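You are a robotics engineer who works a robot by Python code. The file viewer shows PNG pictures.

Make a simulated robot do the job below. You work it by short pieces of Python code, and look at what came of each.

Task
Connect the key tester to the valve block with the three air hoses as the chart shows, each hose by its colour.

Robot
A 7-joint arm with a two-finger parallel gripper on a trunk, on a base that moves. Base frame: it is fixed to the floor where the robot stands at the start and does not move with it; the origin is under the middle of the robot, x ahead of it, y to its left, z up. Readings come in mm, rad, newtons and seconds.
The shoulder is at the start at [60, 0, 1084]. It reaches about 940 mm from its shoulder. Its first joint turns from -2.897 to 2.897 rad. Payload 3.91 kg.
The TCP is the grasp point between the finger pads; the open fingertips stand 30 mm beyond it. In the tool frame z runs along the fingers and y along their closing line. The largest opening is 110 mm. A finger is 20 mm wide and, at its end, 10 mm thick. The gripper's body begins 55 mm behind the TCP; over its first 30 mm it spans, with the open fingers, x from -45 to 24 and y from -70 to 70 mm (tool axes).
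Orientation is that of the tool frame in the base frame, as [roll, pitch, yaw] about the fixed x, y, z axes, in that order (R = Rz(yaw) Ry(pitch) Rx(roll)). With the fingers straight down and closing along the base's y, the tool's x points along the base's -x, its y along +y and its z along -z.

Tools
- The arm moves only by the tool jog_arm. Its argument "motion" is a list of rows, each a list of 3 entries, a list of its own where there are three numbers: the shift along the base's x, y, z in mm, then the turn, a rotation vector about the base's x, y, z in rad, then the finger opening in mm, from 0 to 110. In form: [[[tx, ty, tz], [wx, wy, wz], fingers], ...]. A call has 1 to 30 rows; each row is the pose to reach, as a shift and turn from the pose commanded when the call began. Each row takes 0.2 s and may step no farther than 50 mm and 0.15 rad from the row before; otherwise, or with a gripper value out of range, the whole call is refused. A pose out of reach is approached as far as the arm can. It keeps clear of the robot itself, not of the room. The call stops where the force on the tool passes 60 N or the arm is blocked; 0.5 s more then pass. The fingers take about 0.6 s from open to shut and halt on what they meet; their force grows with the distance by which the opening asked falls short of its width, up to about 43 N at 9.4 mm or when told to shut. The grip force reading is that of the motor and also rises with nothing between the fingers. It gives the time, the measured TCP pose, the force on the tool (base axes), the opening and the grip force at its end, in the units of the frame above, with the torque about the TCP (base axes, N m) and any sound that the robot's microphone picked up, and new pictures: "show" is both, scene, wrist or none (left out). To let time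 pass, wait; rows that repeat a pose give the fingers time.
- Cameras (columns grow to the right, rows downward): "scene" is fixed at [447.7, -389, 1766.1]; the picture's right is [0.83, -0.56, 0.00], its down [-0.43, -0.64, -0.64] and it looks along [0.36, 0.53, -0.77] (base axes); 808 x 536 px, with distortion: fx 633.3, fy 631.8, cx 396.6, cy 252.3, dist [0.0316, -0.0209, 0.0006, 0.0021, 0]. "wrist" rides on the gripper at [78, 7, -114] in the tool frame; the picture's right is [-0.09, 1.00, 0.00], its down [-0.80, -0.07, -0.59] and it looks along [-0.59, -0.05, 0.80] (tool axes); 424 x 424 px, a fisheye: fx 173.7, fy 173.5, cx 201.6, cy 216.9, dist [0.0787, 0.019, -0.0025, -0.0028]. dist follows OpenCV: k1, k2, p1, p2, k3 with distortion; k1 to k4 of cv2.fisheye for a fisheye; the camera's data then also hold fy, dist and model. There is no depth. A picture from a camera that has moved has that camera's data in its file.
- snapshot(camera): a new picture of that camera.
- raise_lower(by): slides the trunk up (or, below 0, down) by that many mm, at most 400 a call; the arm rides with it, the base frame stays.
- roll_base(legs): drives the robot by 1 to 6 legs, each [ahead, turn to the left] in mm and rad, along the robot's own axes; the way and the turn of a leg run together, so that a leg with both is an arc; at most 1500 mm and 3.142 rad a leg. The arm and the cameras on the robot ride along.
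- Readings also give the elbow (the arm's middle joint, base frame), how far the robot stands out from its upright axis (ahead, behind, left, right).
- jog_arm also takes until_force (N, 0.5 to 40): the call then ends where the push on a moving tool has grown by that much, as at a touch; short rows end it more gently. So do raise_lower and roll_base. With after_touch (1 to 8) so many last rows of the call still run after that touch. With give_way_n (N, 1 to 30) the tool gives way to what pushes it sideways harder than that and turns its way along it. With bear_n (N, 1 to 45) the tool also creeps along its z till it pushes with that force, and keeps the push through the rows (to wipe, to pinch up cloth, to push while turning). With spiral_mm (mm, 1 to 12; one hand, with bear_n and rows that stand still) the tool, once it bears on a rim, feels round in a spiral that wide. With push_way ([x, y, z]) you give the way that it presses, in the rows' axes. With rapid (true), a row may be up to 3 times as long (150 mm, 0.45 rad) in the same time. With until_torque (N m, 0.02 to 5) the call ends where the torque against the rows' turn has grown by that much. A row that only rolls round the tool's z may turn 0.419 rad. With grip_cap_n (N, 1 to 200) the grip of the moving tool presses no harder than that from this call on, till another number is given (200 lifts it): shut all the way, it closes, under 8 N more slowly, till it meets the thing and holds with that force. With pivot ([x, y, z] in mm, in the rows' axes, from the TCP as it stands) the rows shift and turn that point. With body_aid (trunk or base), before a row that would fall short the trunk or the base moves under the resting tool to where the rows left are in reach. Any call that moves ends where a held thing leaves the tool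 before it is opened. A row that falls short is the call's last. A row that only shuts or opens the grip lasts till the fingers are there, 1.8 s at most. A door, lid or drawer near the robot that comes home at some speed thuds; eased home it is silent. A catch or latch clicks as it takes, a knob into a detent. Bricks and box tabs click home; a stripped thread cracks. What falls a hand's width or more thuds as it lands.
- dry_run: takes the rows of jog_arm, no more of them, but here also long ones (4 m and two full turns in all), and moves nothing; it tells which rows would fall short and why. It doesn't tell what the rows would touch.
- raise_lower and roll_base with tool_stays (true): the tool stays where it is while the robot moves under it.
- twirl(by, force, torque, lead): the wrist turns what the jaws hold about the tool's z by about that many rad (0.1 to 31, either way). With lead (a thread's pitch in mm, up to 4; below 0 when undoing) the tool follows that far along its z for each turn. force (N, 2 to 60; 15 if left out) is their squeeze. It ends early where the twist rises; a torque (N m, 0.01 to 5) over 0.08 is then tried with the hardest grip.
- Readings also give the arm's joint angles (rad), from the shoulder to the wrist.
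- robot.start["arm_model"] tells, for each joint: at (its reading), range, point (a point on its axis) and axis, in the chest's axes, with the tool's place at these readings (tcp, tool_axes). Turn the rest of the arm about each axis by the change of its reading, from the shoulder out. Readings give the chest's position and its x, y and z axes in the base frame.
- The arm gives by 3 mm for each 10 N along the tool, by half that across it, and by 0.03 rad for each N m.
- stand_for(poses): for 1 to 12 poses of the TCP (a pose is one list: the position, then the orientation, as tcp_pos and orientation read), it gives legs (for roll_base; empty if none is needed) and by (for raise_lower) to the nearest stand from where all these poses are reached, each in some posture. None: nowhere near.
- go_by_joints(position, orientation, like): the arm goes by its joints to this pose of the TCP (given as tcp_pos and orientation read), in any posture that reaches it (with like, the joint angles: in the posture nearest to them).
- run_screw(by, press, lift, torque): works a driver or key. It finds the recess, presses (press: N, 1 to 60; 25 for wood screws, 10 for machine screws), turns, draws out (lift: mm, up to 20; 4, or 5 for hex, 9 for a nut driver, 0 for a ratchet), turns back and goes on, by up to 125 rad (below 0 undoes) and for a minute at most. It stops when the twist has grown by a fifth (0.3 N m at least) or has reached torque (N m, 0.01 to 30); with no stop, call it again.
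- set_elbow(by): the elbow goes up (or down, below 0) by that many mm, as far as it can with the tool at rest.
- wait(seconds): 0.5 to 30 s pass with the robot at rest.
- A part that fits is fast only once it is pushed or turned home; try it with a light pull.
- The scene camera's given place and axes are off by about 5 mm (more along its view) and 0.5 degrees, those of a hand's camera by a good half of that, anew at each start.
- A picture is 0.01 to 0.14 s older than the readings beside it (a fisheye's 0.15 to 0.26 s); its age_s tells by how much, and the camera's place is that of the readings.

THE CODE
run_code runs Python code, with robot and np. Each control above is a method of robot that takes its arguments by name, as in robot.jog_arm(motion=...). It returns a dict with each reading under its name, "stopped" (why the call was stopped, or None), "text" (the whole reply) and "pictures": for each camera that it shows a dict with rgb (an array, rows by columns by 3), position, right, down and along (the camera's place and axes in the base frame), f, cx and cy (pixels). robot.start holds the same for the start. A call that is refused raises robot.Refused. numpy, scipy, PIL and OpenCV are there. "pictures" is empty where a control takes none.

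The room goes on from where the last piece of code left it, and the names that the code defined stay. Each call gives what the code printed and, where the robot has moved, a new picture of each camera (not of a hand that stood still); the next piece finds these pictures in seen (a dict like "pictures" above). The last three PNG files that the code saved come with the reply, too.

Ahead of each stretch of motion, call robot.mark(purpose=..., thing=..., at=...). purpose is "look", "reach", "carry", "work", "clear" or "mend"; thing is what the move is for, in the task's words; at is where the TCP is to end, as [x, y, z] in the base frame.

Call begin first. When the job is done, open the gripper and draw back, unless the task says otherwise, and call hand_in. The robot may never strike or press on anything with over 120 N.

Request:
begin()

```text
The code runs in /workdir/runs/start0.
clock: 0.0
tcp_pos: [403.8, -244.0, 1113.7]
orientation: [-3.14, 0.0, 3.141]
force: [0.6, -0.5, -0.4]
wrist_torque: [-0.01, 0.01, -0.01]
grip_width: 109.8
grasp_force: 0.1
joint angles: [0.614, 0.155, 0.0, 1.916, 0.0, 1.072, -0.614]
elbow: [134.6, -56.4, 1455.4]
trunk travel left (down, up): [-529.0, 81.0]
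robot x, y, heading: [-2.7, 4.5, -0.0]
stands out: [461.0, 250.0, 258.0, 313.0]
chest position: [1.6, 0.3, 1084.8]
chest axes: [[1.0, 0.0, 0.0], [0.0, 1.0, 0.0], [0.0, 0.0, 1.0]]
at 0 s; pictures: scene, wrist
```

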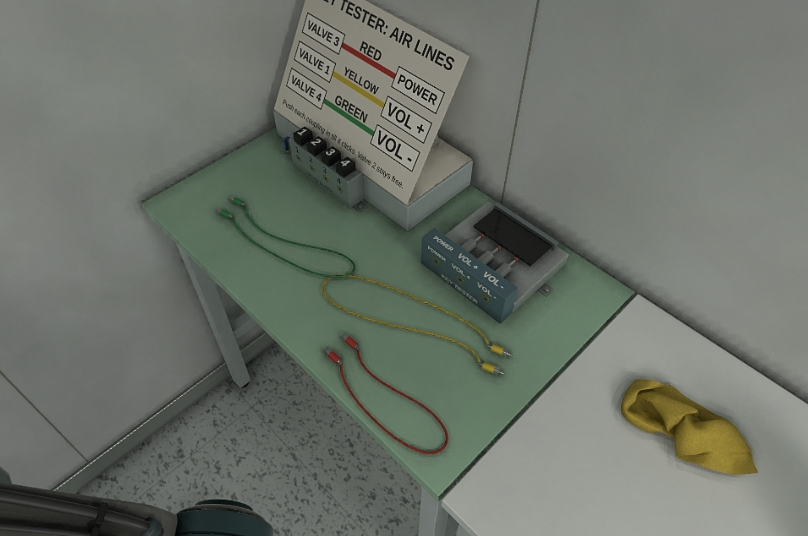

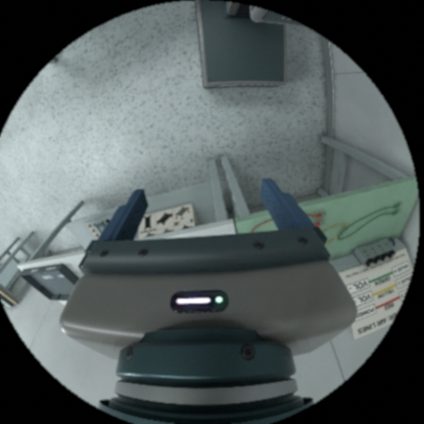

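```python
from PIL import Image
import cv2
s=robot.start
print(s.keys())
for k,v in s.items():
    if k not in('pictures','text'): print(k,v)
for n,p in s['pictures'].items():
    print(n,{k:v for k,v in p.items() if k!='rgb'})
def crop(rgb,x0,y0,x1,y1,sc,name):
    im=Image.fromarray(rgb).crop((x0,y0,x1,y1)).resize((int((x1-x0)*sc),int((y1-y0)*sc)),Image.BICUBIC)
    im.save(name)
r=s['pictures']['scene']['rgb']
crop(r,260,0,490,240,4,'a.png')
crop(r,400,180,600,390,5,'b.png')
crop(r,190,170,530,470,3,'c.png')
```

```text
dict_keys(['stopped', 'text', 'clock', 'tcp_pos', 'orientation', 'force', 'wrist_torque', 'grip_width', 'grasp_force', 'joint angles', 'elbow', 'trunk travel left (down, up)', 'robot x, y, heading', 'stands out', 'chest position', 'chest axes', 'pictures', 'arm_model'])
stopped None
clock 0.0
tcp_pos [403.8, -244.0, 1113.7]
orientation [-3.14, 0.0, 3.141]
force [0.6, -0.5, -0.4]
wrist_torque [-0.01, 0.01, -0.01]
grip_width 109.8
grasp_force 0.1
joint angles [0.614, 0.155, 0.0, 1.916, 0.0, 1.072, -0.614]
elbow [134.6, -56.4, 1455.4]
trunk travel left (down, up) [-529.0, 81.0]
robot x, y, heading [-2.7, 4.5, -0.0]
stands out [461.0, 250.0, 258.0, 313.0]
chest position [1.6, 0.3, 1084.8]
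chest axes [[1.0, 0.0, 0.0], [0.0, 1.0, 0.0], [0.0, 0.0, 1.0]]
arm_model {'at': [0.61453, 0.15446, 0.00035, 1.91602, -0.00017, 1.07128, -0.61418], 'range': [[-2.86234, 2.86234], [-1.46608, 2.05949], [-2.56563, 2.56563], [0.03491, 2.56563], [-2.86234, 2.86234], [-2.00713, 2.00713], [-3.00197, 3.00197]], 'point': [[60.0, 0.0, -159.9], [60.0, 0.0, 0.1], [74.3, -10.1, 112.7], [138.3, -55.2, 369.7], [233.4, -122.3, 349.2], [404.2, -242.7, 235.2], [404.2, -242.7, 165.2]], 'axis': [[0.0, 0.0, -1.0], [0.5765, 0.8171, 0.0], [0.1257, -0.0887, 0.9881], [0.5762, 0.8173, 0.0001], [0.7174, -0.5058, -0.4791], [0.5762, 0.8173, -0.0001], [0.0, 0.0, -1.0]], 'slides': [False, False, False, False, False, False, False], 'tcp': [404.1, -242.7, 30.2], 'tool_axes': [[-1.0, -0.0001, 0.0], [-0.0001, 1.0, 0.0], [0.0, 0.0, -1.0]]}
scene {'position': array([ 447.7, -389. , 1766.1]), 'right': array([ 0.8267, -0.5626,  0.    ]), 'down': array([-0.4326, -0.6356, -0.6395]), 'along': array([ 0.3598,  0.5286, -0.7688]), 'f': 633.3, 'cx': 396.6, 'cy': 252.3, 'fy': 631.8, 'dist': array([ 0.0316, -0.0209,  0.0006,  0.0021,  0.    ]), 'model': 'radial', 'age_s': 0.126}
wrist {'position': array([ 324.7, -235. , 1227.5]), 'right': array([8.810e-02, 9.961e-01, 7.000e-04]), 'down': array([ 0.8015, -0.0712,  0.5938]), 'along': array([ 0.5915, -0.0518, -0.8047]), 'f': 173.7, 'cx': 201.6, 'cy': 216.9, 'fy': 173.5, 'dist': array([ 0.0787,  0.019 , -0.0025, -0.0028]), 'model': 'fisheye', 'age_s': 0.178}
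at 0 s; pictures: a.png, b.png, c.png
```

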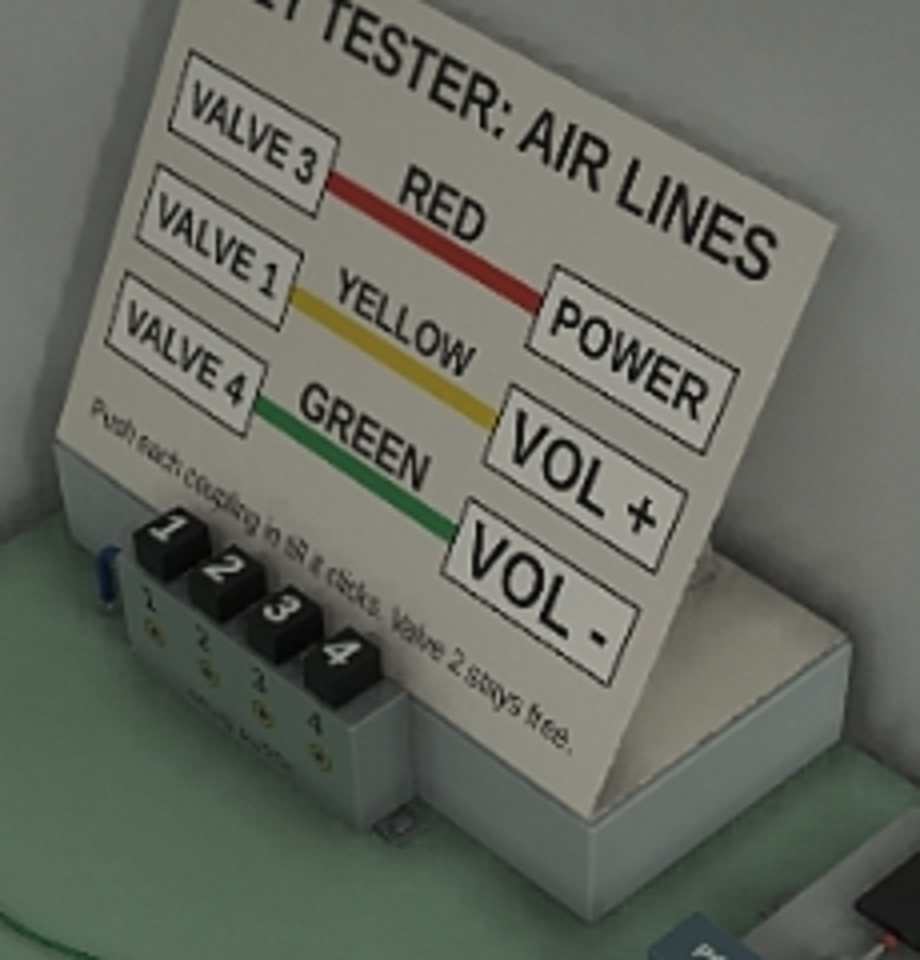

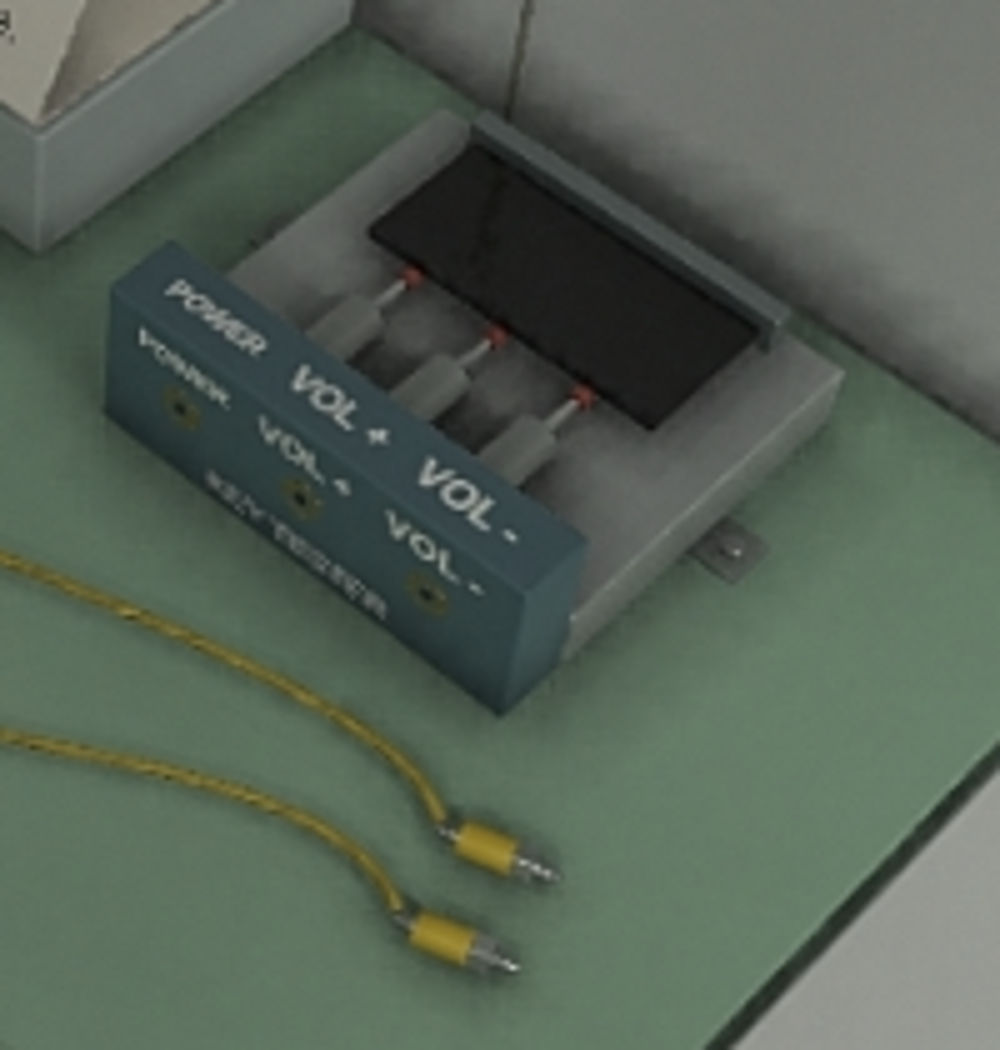

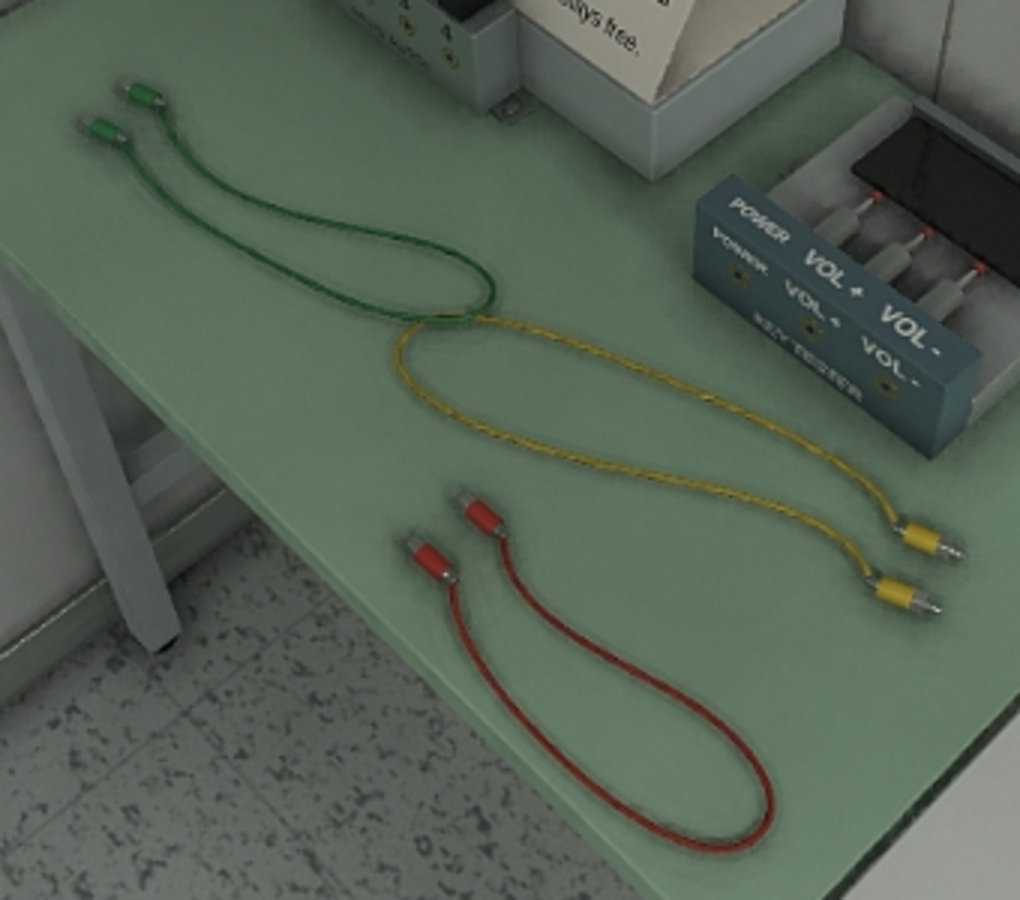

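```python
from scipy.spatial.transform import Rotation as Rot
from scipy.optimize import least_squares
np.set_printoptions(precision=3,suppress=True,linewidth=150)
def KD(p):
    return np.array([[p['f'],0,p['cx']],[0,p['fy'],p['cy']],[0,0,1.]]),np.array(p['dist'],float)
def Rc(p):
    M=np.stack([p['right'],p['down'],p['along']],1)
    u,_,vt=np.linalg.svd(M); return u@vt
def ray(p,uv):
    K,D=KD(p); a=np.array(uv,float).reshape(-1,1,2)
    if p['model']=='fisheye':
        x=(a[:,0,0]-K[0,2])/K[0,0]; y=(a[:,0,1]-K[1,2])/K[1,1]
        td=np.hypot(x,y); t=td.copy()
        for _ in range(30):
            f=t*(1+D[0]*t**2+D[1]*t**4+D[2]*t**6+D[3]*t**8)-td
            df=1+3*D[0]*t**2+5*D[1]*t**4+7*D[2]*t**6+9*D[3]*t**8
            t=t-f/df
        sc=np.sin(t)/np.maximum(td,1e-9)
        d=np.stack([x*sc,y*sc,np.cos(t)],1)
    else:
        n=cv2.undistortPoints(a,K,D).reshape(-1,2)
        d=np.c_[n,np.ones(len(n))]
    d=d@Rc(p).T; d/=np.linalg.norm(d,axis=1)[:,None]
    return d if np.ndim(uv)>1 else d[0]
def proj(p,X):
    K,D=KD(p); X2=np.array(X,float).reshape(-1,3)
    c=(X2-p['position'])@Rc(p)
    if p['model']=='fisheye':
        r=np.hypot(c[:,0],c[:,1]); t=np.arctan2(r,c[:,2])
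        td=t*(1+D[0]*t**2+D[1]*t**4+D[2]*t**6+D[3]*t**8)
        uv=np.stack([K[0,0]*td*c[:,0]/np.maximum(r,1e-9)+K[0,2],K[1,1]*td*c[:,1]/np.maximum(r,1e-9)+K[1,2]],1)
    else:
        uv=cv2.projectPoints(c,np.zeros(3),np.zeros(3),K,D)[0].reshape(-1,2)
    return uv if np.ndim(X)>1 else uv[0]
def onz(p,uv,z):
    d=ray(p,uv); o=p['position']
    if d.ndim==1: return o+d*(z-o[2])/d[2]
    return o+d*((z-o[2])/d[:,2])[:,None]
def tri(obs):
    A=np.zeros((3,3));b=np.zeros(3)
    for p,uv in obs:
        d=ray(p,uv);M=np.eye(3)-np.outer(d,d);A+=M;b+=M@p['position']
    X=np.linalg.solve(A,b)
    return X,[np.round(proj(p,X)-np.array(uv),1) for p,uv in obs]
def avg(cam,n=6):
    ps=[robot.snapshot(camera=cam)['pictures'][cam] for _ in range(n)]
    p=dict(ps[-1]); p['rgb']=np.mean([q['rgb'].astype(float) for q in ps],0).round().astype(np.uint8)
    return p
from PIL import ImageDraw
def zoom(p,x0,y0,x1,y1,sc,name,pts=None,gain=1.0,grid=10):
    rgb=np.clip(p['rgb'].astype(float)*gain,0,255).astype(np.uint8)
    im=Image.fromarray(rgb).crop((x0,y0,x1,y1)).resize((int((x1-x0)*sc),int((y1-y0)*sc)),Image.BICUBIC)
    d=ImageDraw.Draw(im)
    if grid:
        for x in range((x0+grid-1)//grid*grid,x1,grid):
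            X=(x-x0+.5)*sc; d.line([(X,0),(X,8)],fill=(255,255,0)); d.text((X+2,8),str(x),fill=(255,255,0))
        for y in range((y0+grid-1)//grid*grid,y1,grid):
            Y=(y-y0+.5)*sc; d.line([(0,Y),(8,Y)],fill=(255,255,0)); d.text((10,Y-5),str(y),fill=(255,255,0))
    if pts is not None:
        for u,v in np.array(pts).reshape(-1,2):
            X=(u-x0+.5)*sc;Y=(v-y0+.5)*sc
            d.line([(X-4,Y),(X+4,Y)],fill=(255,0,255));d.line([(X,Y-4),(X,Y+4)],fill=(255,0,255))
    im.save(name)
S0=avg('scene',8); W0=avg('wrist',8)
zoom(W0,220,150,424,350,5,'a.png')
zoom(S0,120,100,660,536,2,'b.png',gain=1.4,grid=20)
print(onz(S0,(243,384),0))
for z in (700,750,800,850,900):
    print(z,onz(S0,[(142,203),(440,499),(637,293)],z))
```

```text
[584.039 654.392   0.   ]
700 [[ 539.361  802.956  700.   ]
 [ 707.514 -133.664  700.   ]
 [1295.439  -25.842  700.   ]]
750 [[ 535.062  747.054  750.   ]
 [ 695.329 -145.64   750.   ]
 [1255.68   -42.874  750.   ]]
800 [[ 530.763  691.151  800.   ]
 [ 683.144 -157.615  800.   ]
 [1215.922  -59.906  800.   ]]
850 [[ 526.465  635.248  850.   ]
 [ 670.959 -169.59   850.   ]
 [1176.163  -76.938  850.   ]]
900 [[ 522.166  579.346  900.   ]
 [ 658.773 -181.565  900.   ]
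 [1136.404  -93.971  900.   ]]
at 0 s; pictures: a.png, b.png
```

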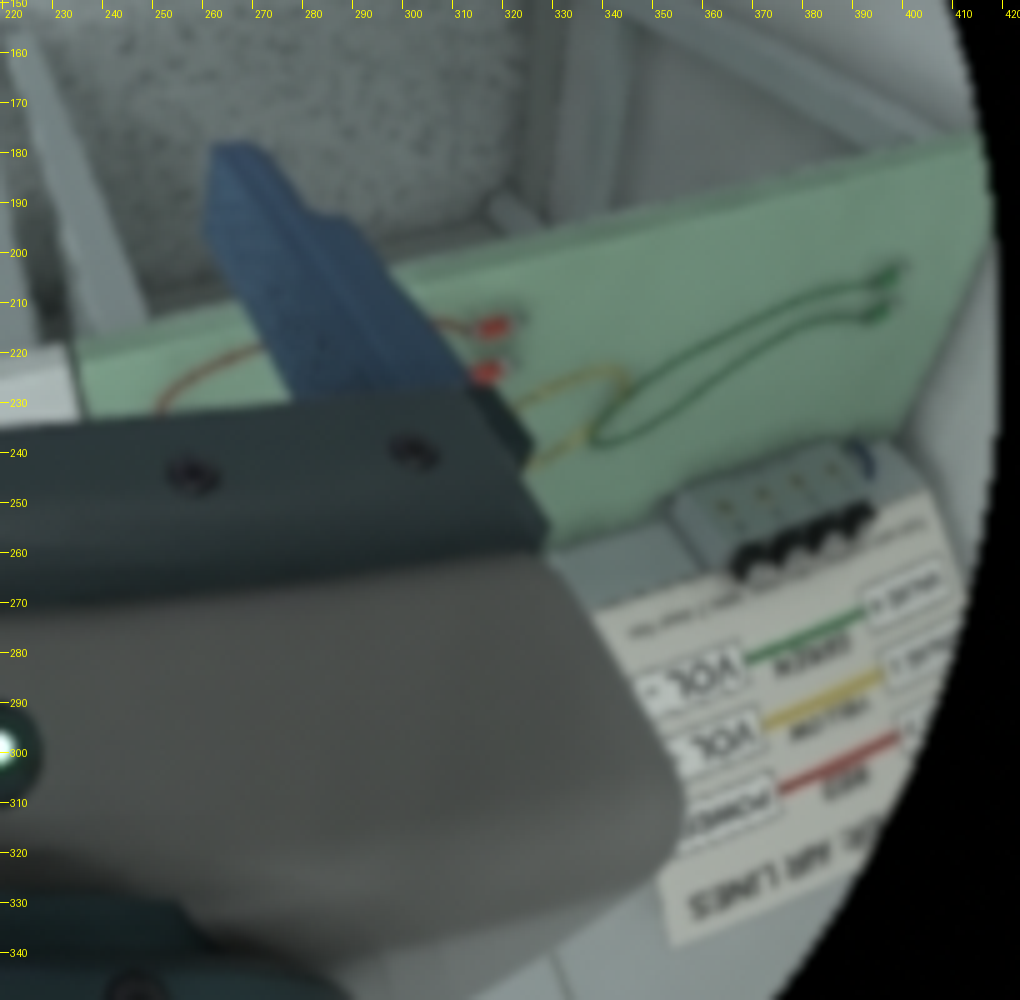

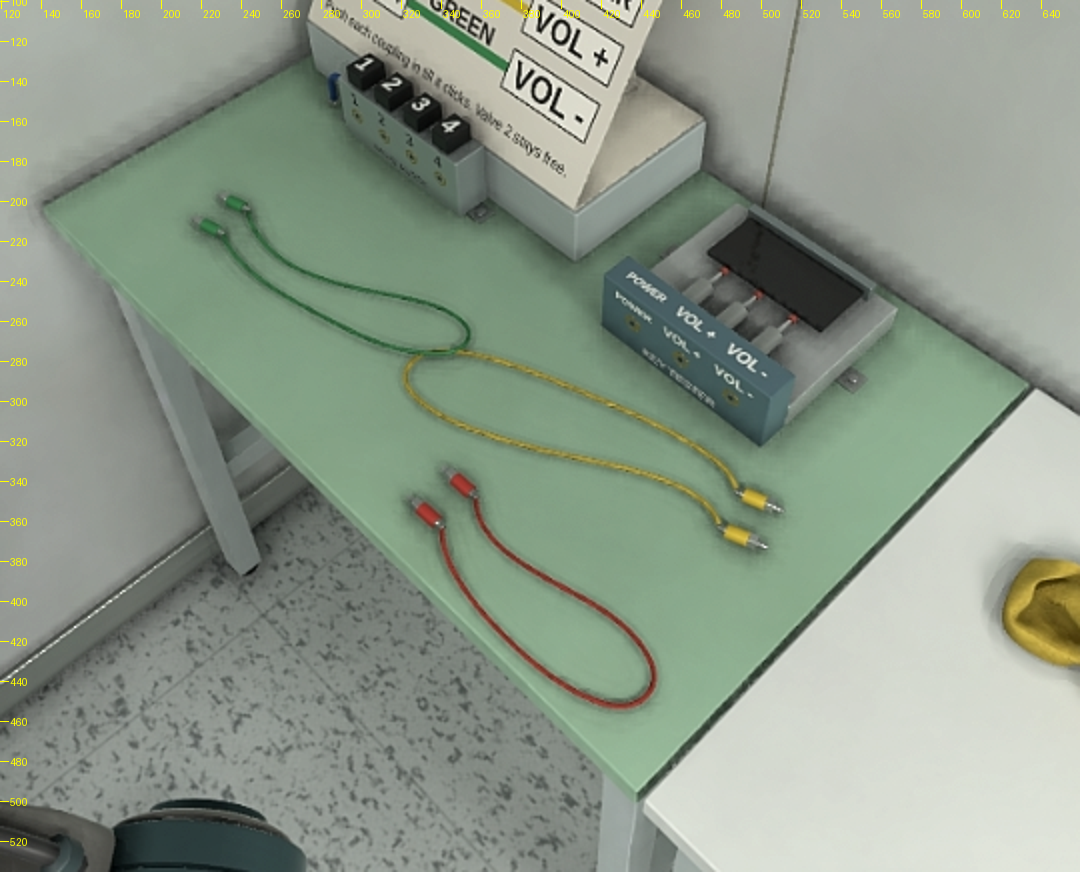

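```python
zoom(S0,275,120,375,220,10,'a.png',gain=1.5)
zoom(S0,410,220,530,390,7,'b.png',gain=1.5)
zoom(S0,205,185,265,235,10,'c.png',gain=1.5)
for nm,a,b in [('redA',(333,356.5),(318,214.8)),('redB',(350.5,341.3),(316.8,224)),('gA',(224.5,213.5),(396,205)),('gB',(237,201.5),(394.5,212)),
 ('v4',(339.2,188.2),(364.3,251.3)),('v3',(325,177.7),(372,248.3)),('v2',(311.5,167.3),(379,245.8)),('v1',(298.2,157.3),(385.8,243.3)),('corner',(437.5,495),(234.5,220)),('chart',(469,56),(354,338.5))]:
    print(nm,*tri([(S0,a),(W0,b)]))
```

```text
redA [679.429 150.857 781.997] [array([0.5, 0.3]), array([ 0.3, -0.1])]
redB [721.136 159.211 783.639] [array([0.5, 0.3]), array([ 0.3, -0.1])]
gA [665.985 586.987 778.635] [array([-0.5, -0.1]), array([-0.2,  0.1])]
gB [703.34  602.913 780.192] [array([-0.2, -0.1]), array([-0.1,  0.1])]
v4 [888.741 475.547 821.475] [array([-0.1, -0. ]), array([-0.,  0.])]
v3 [880.262 523.393 819.581] [array([-0.6, -0.2]), array([-0.3,  0.1])]
v2 [872.238 568.937 819.431] [array([-0.7, -0.3]), array([-0.3,  0.1])]
v1 [863.332 613.977 819.871] [array([-0.9, -0.3]), array([-0.4,  0.2])]
corner [ 691.376 -148.205  762.894] [array([1.9, 4. ]), array([1.8, 0.4])]
chart [1105.605  353.383 1127.005] [array([-0.7, -0.4]), array([-0.3,  0. ])]
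at 0 s; pictures: a.png, b.png, c.png
```

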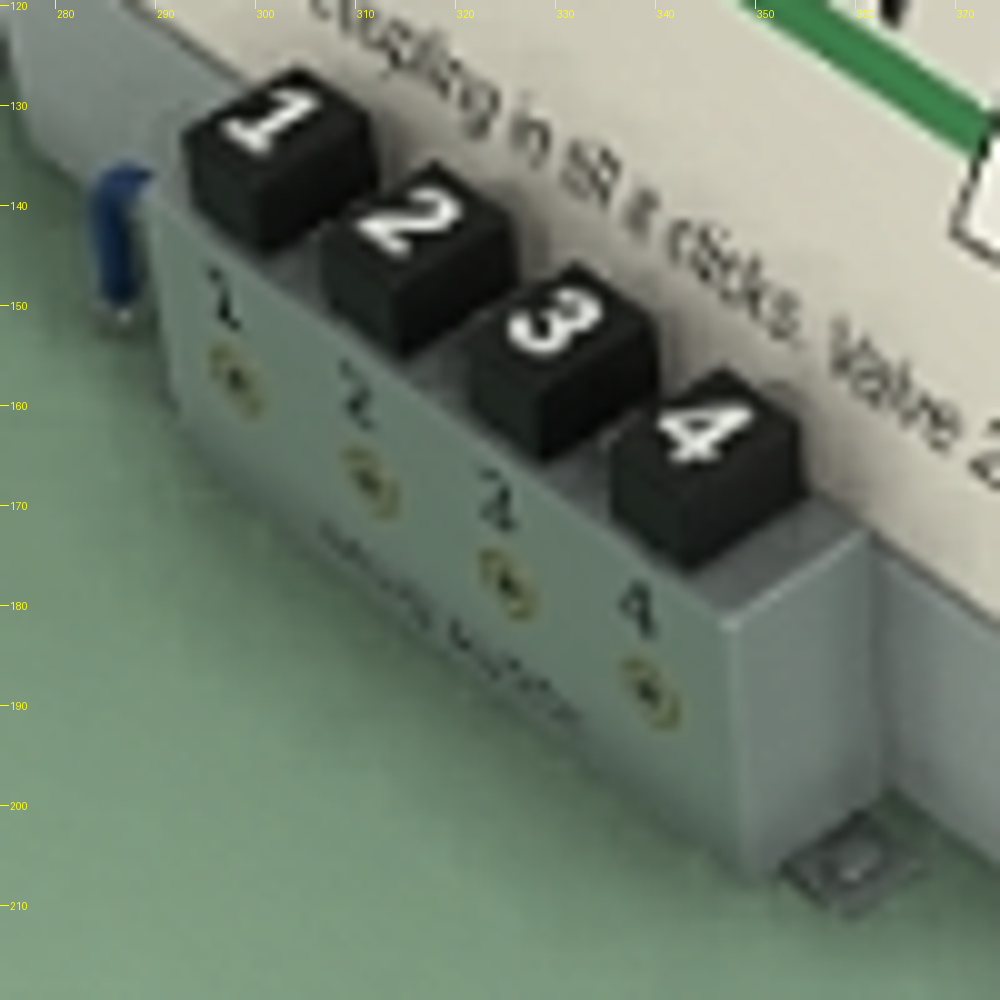

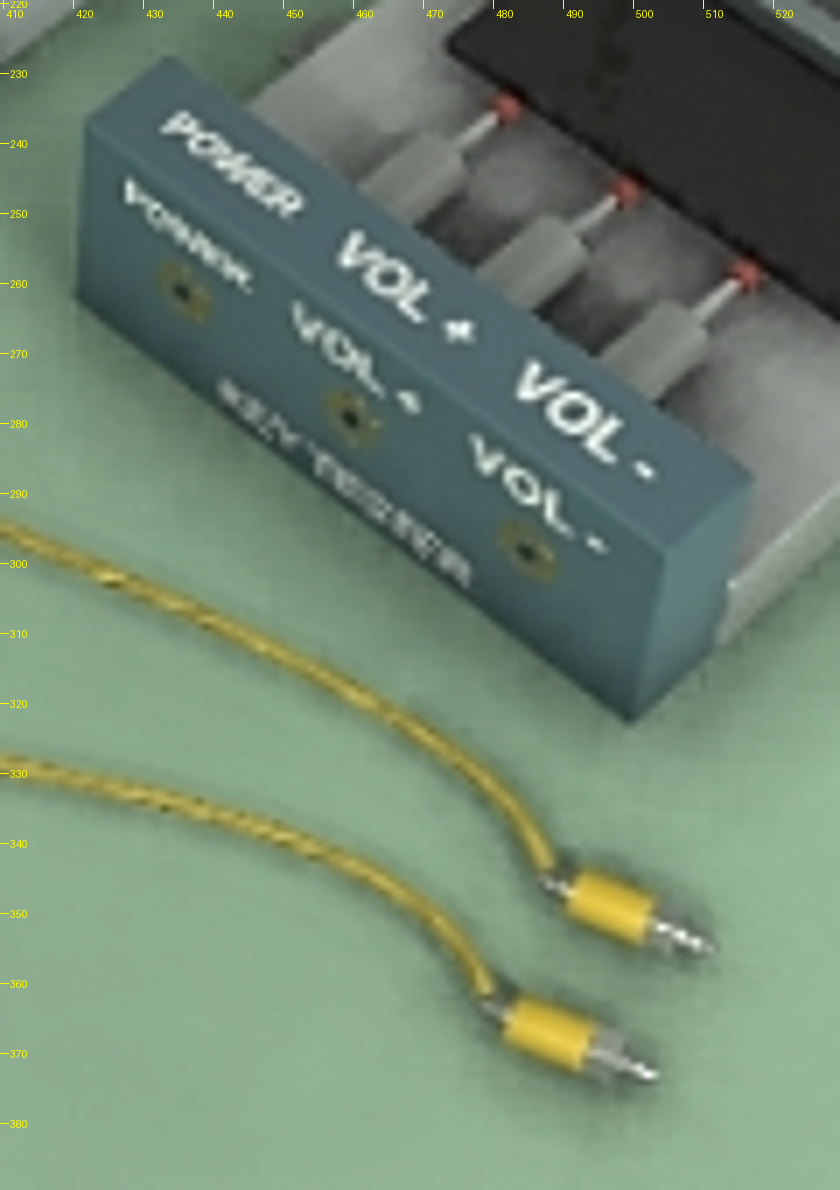

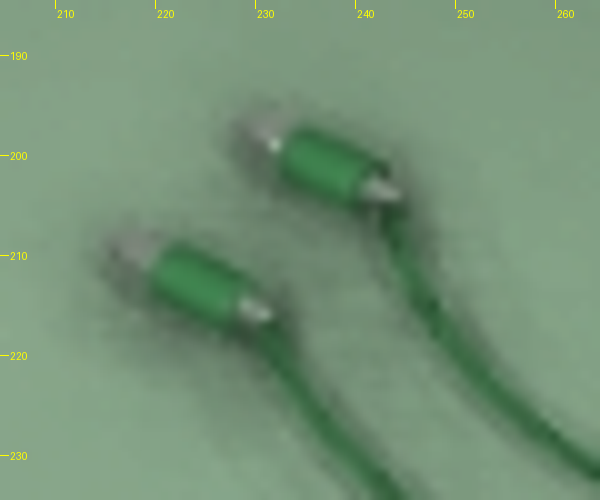

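```python
def ortho(p,z,x0,x1,y0,y1,res,name,gain=1.4,grid=50,pts=None):
    # up = +x, left = +y
    xs=np.arange(x1,x0,-res); ys=np.arange(y1,y0,-res)
    X,Y=np.meshgrid(xs,ys,indexing='ij')
    uv=proj(p,np.c_[X.ravel(),Y.ravel(),np.full(X.size,z)]).reshape(*X.shape,2).astype(np.float32)
    im=cv2.remap(p['rgb'],uv[...,0],uv[...,1],cv2.INTER_CUBIC)
    im=Image.fromarray(np.clip(im*float(gain),0,255).astype(np.uint8)); d=ImageDraw.Draw(im,'RGBA')
    for x in range(int(np.ceil(x0/grid)*grid),int(x1),grid):
        r=(x1-x)/res; d.line([(0,r),(im.width,r)],fill=(255,255,255,50)); d.text((2,r),str(x),fill=(255,255,0))
    for y in range(int(np.ceil(y0/grid)*grid),int(y1),grid):
        c=(y1-y)/res; d.line([(c,0),(c,im.height)],fill=(255,255,255,50)); d.text((c,2),str(y),fill=(255,255,0))
    if pts is not None:
        for q in pts:
            c=(y1-q[1])/res;r=(x1-q[0])/res
            d.line([(c-4,r),(c+4,r)],fill=(255,0,255));d.line([(c,r-4),(c,r+4)],fill=(255,0,255))
    im.save(name)
ortho(S0,774,480,1280,-220,860,0.85,'a.png')
zoom(S0,315,325,370,375,14,'b.png',gain=1.5)
ZT=772
print('valve face bottom',onz(S0,[(349,207.5),(292.5,163)],ZT))
print('tester face bottom',onz(S0,[(499.7,323),(420.3,262)],ZT))
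print('valve ports',onz(S0,[(298.1,157.3),(311.3,167.5),(325.1,177.9),(339.3,188.7)],819))
print('tester ports',onz(S0,[(435.5,261.2),(459.6,279.3),(484.8,298.3)],819))
print('yellow',onz(S0,[(487.5,345.3),(491.3,347.3),(502.3,351.3),(511.5,354.8),(478.8,362.6),(482.6,364.7),(494,369.3),(503.5,373.2)],781))
```

```text
valve face bottom [[898.824 457.456 772.   ]
 [865.307 652.655 772.   ]]
tester face bottom [[975.079  44.395 772.   ]
 [938.066 246.598 772.   ]]
valve ports [[864.752 612.972 819.   ]
 [872.668 567.409 819.   ]
 [881.106 521.907 819.   ]
 [889.374 476.225 819.   ]]
tester ports [[940.177 201.734 819.   ]
 [951.487 141.101 819.   ]
 [962.637  80.568 819.   ]]
yellow [[921.108  16.066 781.   ]
 [924.08    9.026 781.   ]
 [934.995  -8.342 781.   ]
 [943.832 -22.973 781.   ]
 [885.793  -2.739 781.   ]
 [888.662  -9.749 781.   ]
 [899.345 -27.986 781.   ]
 [908.071 -43.125 781.   ]]
at 0 s; pictures: a.png, b.png
```

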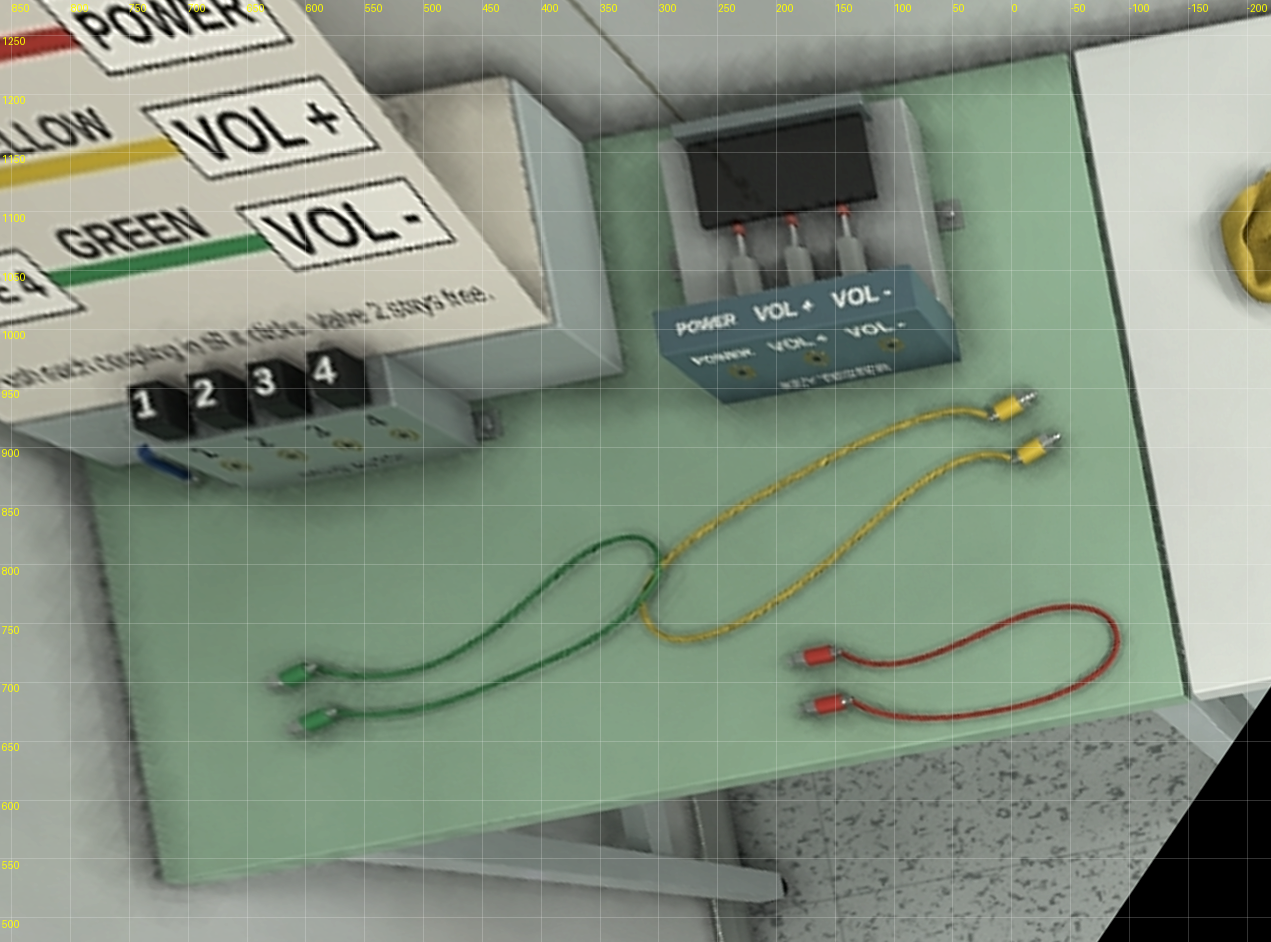

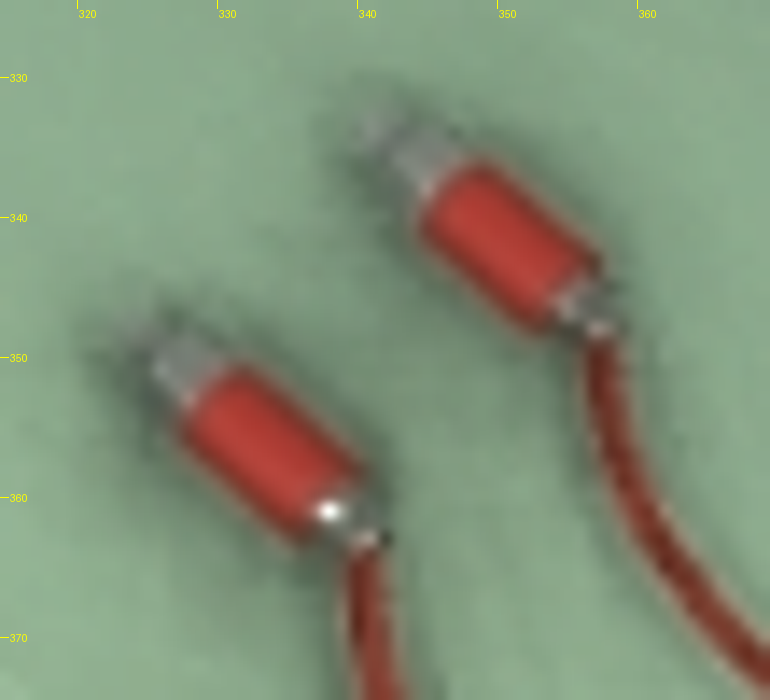

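```python
A=np.radians(10.3)
def Rz(a): return Rot.from_rotvec([0,0,a]).as_matrix()
def T2B(u,v,z): return Rz(A)@np.array([u,v,z],float)
def B2T(X): return np.array(X)@Rz(A)
R0=np.diag([-1.,1,-1])
AM=s['arm_model']
def fk(q,full=False):
    Rm=np.eye(3);t=np.zeros(3);pts=[]
    for i in range(7):
        ax=np.array(AM['axis'][i]);ax/=np.linalg.norm(ax);p=np.array(AM['point'][i])
        Ri=Rot.from_rotvec(ax*(q[i]-AM['at'][i])).as_matrix()
        pts.append(Rm@p+t)
        t=Rm@(p-Ri@p)+t;Rm=Rm@Ri
    X=Rm@np.array(AM['tcp'])+t; Rt=Rm@np.array(AM['tool_axes']).T
    return (X,Rt,pts) if full else (X,Rt)
lo,hi=np.array(AM['range']).T
def ik(X,Rt,q0):
    def f(q):
        x,r=fk(q); return np.r_[x-X,300*Rot.from_matrix(r@Rt.T).as_rotvec(),5*q[2]]
    o=least_squares(f,np.clip(q0,lo+1e-3,hi-1e-3),bounds=(lo,hi)); return o.x,np.linalg.norm(o.fun[:6])
base=T2B(350,150,1084.8); print(base)
tg={'Yfar':([929.5,0,804],-58),'Ynear':([894,-19,804],-60),'Gfar':([703,603,804],110),'Gnear':([666,587,804],110),'Rfar':([721,159,804],100),'Rnear':([679,151,804],100),
'v1':([848,610,842],10.3),'v4':([872,473,842],10.3),'VOL-':([946,77,842],10.3)}
for k,(X,y) in tg.items():
    q,e=ik(Rz(-A)@(np.array(X)-base),Rz(np.radians(y)-A)@R0,np.array([0,.5,0,1.6,0,1,0]))
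    print(k,q,round(e,2))
def drive(legs,st=(0,0,0)):
    x,y,h=st
    for d,t in legs:
        c=d*np.sinc(t/2/np.pi); x+=c*np.cos(h+t/2);y+=c*np.sin(h+t/2);h+=t
    return np.array([x,y,h])
o=least_squares(lambda z:drive([[90,z[0]],[z[1],0],[80,A-z[0]]])[:2]-base[:2],[.6,250]); print(o.x)
legs=[[90,float(o.x[0])],[float(o.x[1]),0],[80,float(A-o.x[0])]]
# heights of valve block, coils, tester front
def height(uv,u):
    d=ray(S0,uv); n=Rz(A)[:,0]; t=(u-S0['position']@n)/(d@n); return B2T(S0['position']+t*d)
print(B2T(onz(S0,[(349,207.5),(499.7,323),(420.3,262)],ZT)))
print('valve top',height((347.5,182),962),'coil',height((342,166),966),'tester top',height((504.7,298.5),965))
print('base front',[onz(W0,[(205,87),(283,85)],z) for z in (150,250,350)])
```

```text
[ 317.539  210.164 1084.8  ]
Yfar [ 0.56   1.013 -0.     1.434 -0.     0.695  0.632] 0.0
Ynear [ 0.614  0.966 -0.     1.547 -0.     0.629  0.613] 0.0
Gfar [-0.684  0.857  0.     1.82  -0.     0.465 -1.056] 0.0
Gnear [-0.722  0.809  0.     1.95  -0.     0.382 -1.018] 0.0
Rfar [ 0.357  0.695  0.     2.332 -0.     0.114 -1.922] 0.0
Rnear [ 0.407  0.673  0.     2.451 -0.003  0.017 -1.969] 0.0
v1 [-0.51   0.976  0.     1.375 -0.     0.791  0.51 ] 0.0
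v4 [-0.291  0.865  0.     1.625 -0.     0.651  0.291] 0.0
VOL- [ 0.427  0.926 -0.     1.488 -0.     0.728 -0.427] 0.0
[  0.722 218.676]
[[ 966.134  289.373  772.   ]
 [ 967.303 -130.667  772.   ]
 [ 967.041   74.896  772.   ]]
valve top [962.    282.081 856.261] coil [966.    300.768 885.824] tester top [ 965.    -130.953  853.005]
base front [array([[ 239.399, -208.12 ,  150.   ],
       [ 231.863,  236.662,  150.   ]]), array([[ 247.315, -210.615,  250.   ],
       [ 240.479,  192.888,  250.   ]]), array([[ 255.232, -213.11 ,  350.   ],
       [ 249.095,  149.114,  350.   ]])]
at 0 s; pictures: none, as the robot has not moved
```

```python
for bu,dz in((350,-120),(340,-160)):
    base=T2B(bu,150,1084.8+dz); print(base)
    for k,(X,y) in tg.items():
        for up in (0,80):
            q,e=ik(Rz(-A)@(np.array(X)+[0,0,up]-base),Rz(np.radians(y)-A)@R0,np.array([0,.5,0,1.6,0,1,0]))
            print(k,up,q,round(e,2))
```

```text
[317.539 210.164 964.8  ]
Yfar 0 [ 0.56   0.806 -0.     1.449 -0.     0.887  0.632] 0.0
Yfar 80 [ 0.56   0.699 -0.     1.395 -0.     1.047  0.632] 0.0
Ynear 0 [ 0.614  0.75  -0.     1.562 -0.     0.83   0.613] 0.0
Ynear 80 [ 0.614  0.637 -0.     1.51  -0.     0.995  0.613] 0.0
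Gfar 0 [-0.684  0.613  0.     1.834 -0.     0.694 -1.056] 0.0
Gfar 80 [-0.684  0.482  0.     1.784 -0.     0.876 -1.056] 0.0
Gnear 0 [-0.722  0.548  0.     1.964 -0.     0.63  -1.018] 0.0
Gnear 80 [-0.722  0.405  0.     1.914 -0.     0.823 -1.018] 0.0
Rfar 0 [ 0.357  0.349  0.     2.349 -0.     0.444 -1.923] 0.0
Rfar 80 [ 0.357  0.158  0.     2.29  -0.     0.693 -1.923] 0.0
Rnear 0 [ 0.407  0.285  0.     2.469 -0.     0.387 -1.972] 0.0
Rnear 80 [ 0.407  0.071  0.     2.406 -0.     0.665 -1.972] 0.0
v1 0 [-0.51   0.791  0.     1.353 -0.     0.998  0.51 ] 0.0
v1 80 [-0.51   0.704  0.     1.272 -0.     1.166  0.51 ] 0.0
v4 0 [-0.291  0.66   0.     1.605 -0.     0.877  0.291] 0.0
v4 80 [-0.291  0.557  0.     1.531 -0.     1.053  0.291] 0.0
VOL- 0 [ 0.427  0.732 -0.     1.467 -0.     0.942 -0.427] 0.0
VOL- 80 [ 0.427  0.638 -0.     1.39  -0.     1.114 -0.427] 0.0
[307.701 208.376 924.8  ]
Yfar 0 [ 0.551  0.77  -0.     1.388 -0.     0.984  0.641] 0.0
Yfar 80 [ 0.551  0.681 -0.     1.307 -0.     1.154  0.641] 0.0
Ynear 0 [ 0.604  0.709 -0.     1.506 -0.     0.927  0.623] 0.0
Ynear 80 [ 0.604  0.613 -0.     1.428 -0.     1.1    0.623] 0.0
Gfar 0 [-0.672  0.56   0.     1.786 -0.     0.796 -1.068] 0.0
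Gfar 80 [-0.672  0.446  0.     1.712 -0.     0.984 -1.068] 0.0
Gnear 0 [-0.708  0.487  0.     1.918 -0.     0.736 -1.032] 0.0
Gnear 80 [-0.708  0.363  0.     1.844 -0.     0.934 -1.032] 0.0
Rfar 0 [ 0.348  0.266  0.     2.298 -0.     0.578 -1.913] 0.0
Rfar 80 [ 0.348  0.103  0.     2.214 -0.     0.824 -1.913] 0.0
Rnear 0 [ 0.394  0.189  0.     2.418 -0.     0.535 -1.96 ] 0.0
Rnear 80 [ 0.394  0.009  0.     2.328 -0.     0.805 -1.96 ] 0.0
v1 0 [-0.502  0.767  0.     1.274 -0.     1.1    0.502] 0.0
v1 80 [-0.502  0.701  0.     1.16  -0.     1.281  0.502] 0.0
v4 0 [-0.286  0.627  0.     1.533 -0.     0.981  0.286] 0.0
v4 80 [-0.286  0.544  0.     1.432 -0.     1.165  0.286] 0.0
VOL- 0 [ 0.42   0.704 -0.     1.392 -0.     1.045 -0.42 ] 0.0
VOL- 80 [ 0.42   0.63  -0.     1.286 -0.     1.226 -0.42 ] 0.0
at 0 s; pictures: none, as the robot has not moved
```

```python
base=T2B(350,150,0)
endtcp=base+Rz(A)@np.array([403.8,-244,1113.7])
robot.mark(purpose='reach',thing='yellow hose',at=endtcp.round().tolist())
r=robot.roll_base(legs=legs); print(r['text']); print(endtcp)
```

```text
clock: 5.4
tcp_pos: [766.3, 32.8, 1114.8]
orientation: [-3.141, 0.0, -2.988]
force: [-0.1, -0.9, 0.8]
wrist_torque: [-0.02, 0.0, 0.0]
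grip_width: 109.8
grasp_force: 0.1
joint angles: [0.614, 0.155, 0.0, 1.915, 0.0, 1.072, -0.614]
elbow: [476.8, 177.7, 1454.1]
trunk travel left (down, up): [-529.0, 81.0]
robot x, y, heading: [328.3, 211.4, 0.152]
stands out: [461.0, 250.0, 258.0, 313.0]
chest position: [329.7, 212.1, 1083.9]
chest axes: [[0.9884, 0.1521, -0.0003], [-0.1521, 0.9884, 0.0], [0.0003, 0.0, 1.0]]
[ 758.46    42.296 1113.7  ]
at 5 s; pictures: scene, wrist
```

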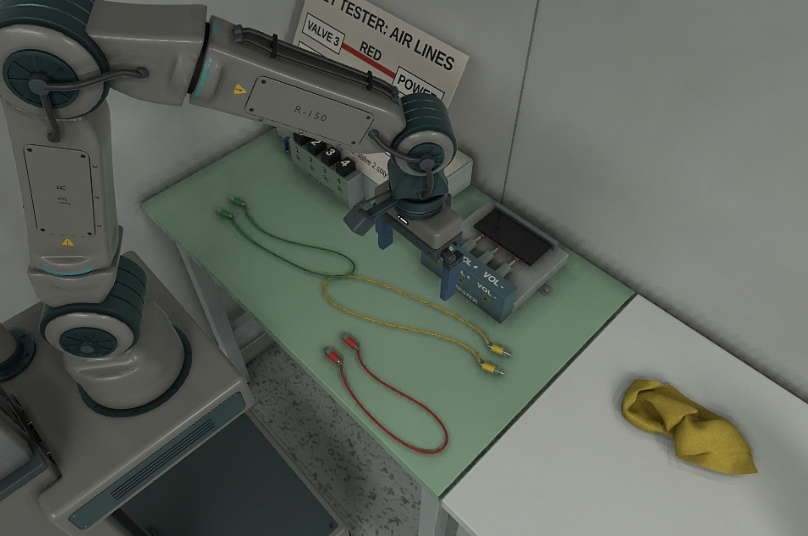

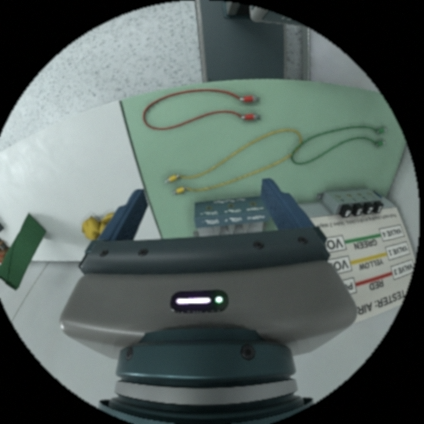

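```python
def pose(r):
    return np.array(r['tcp_pos'],float),Rot.from_euler('xyz',r['orientation']).as_matrix()
def wshot(n=6):
    rs=[robot.snapshot(camera='wrist') for _ in range(n)]
    p=dict(rs[-1]['pictures']['wrist']); p['rgb']=np.mean([q['pictures']['wrist']['rgb'].astype(float) for q in rs],0).round().astype(np.uint8)
    return p,rs[-1]
W1,rr=wshot(); print(rr.keys()); print(rr['text'])
W1['tcp'],W1['R']=pose(r); W0['tcp'],W0['R']=pose(s)
for W in (W0,W1):
    print((W['position']-W['tcp'])@W['R'], W['R'].T@Rc(W))
zoom(W1,130,70,290,240,6,'a.png',gain=1.2)
zoom(W1,290,100,410,240,8,'b.png',gain=1.2)
S1=avg('scene',3)
for z in (800,850,900): print(z,B2T(onz(S1,[(248,378),(135,252)],z)))
```

```text
dict_keys(['stopped', 'text', 'taken', 'pictures'])
taken
[  79.105    8.772 -113.814] [[-0.087 -0.802 -0.592]
 [ 0.996 -0.072 -0.05 ]
 [-0.002 -0.594  0.805]]
[  78.888    7.391 -111.004] [[-0.087 -0.802 -0.591]
 [ 0.996 -0.072 -0.05 ]
 [-0.002 -0.593  0.805]]
800 [[559.066  88.777 800.   ]
 [565.841 474.087 800.   ]]
850 [[549.329  60.231 850.   ]
 [555.753 425.6   850.   ]]
900 [[539.592  31.686 900.   ]
 [545.666 377.113 900.   ]]
at 5 s; pictures: a.png, b.png
```

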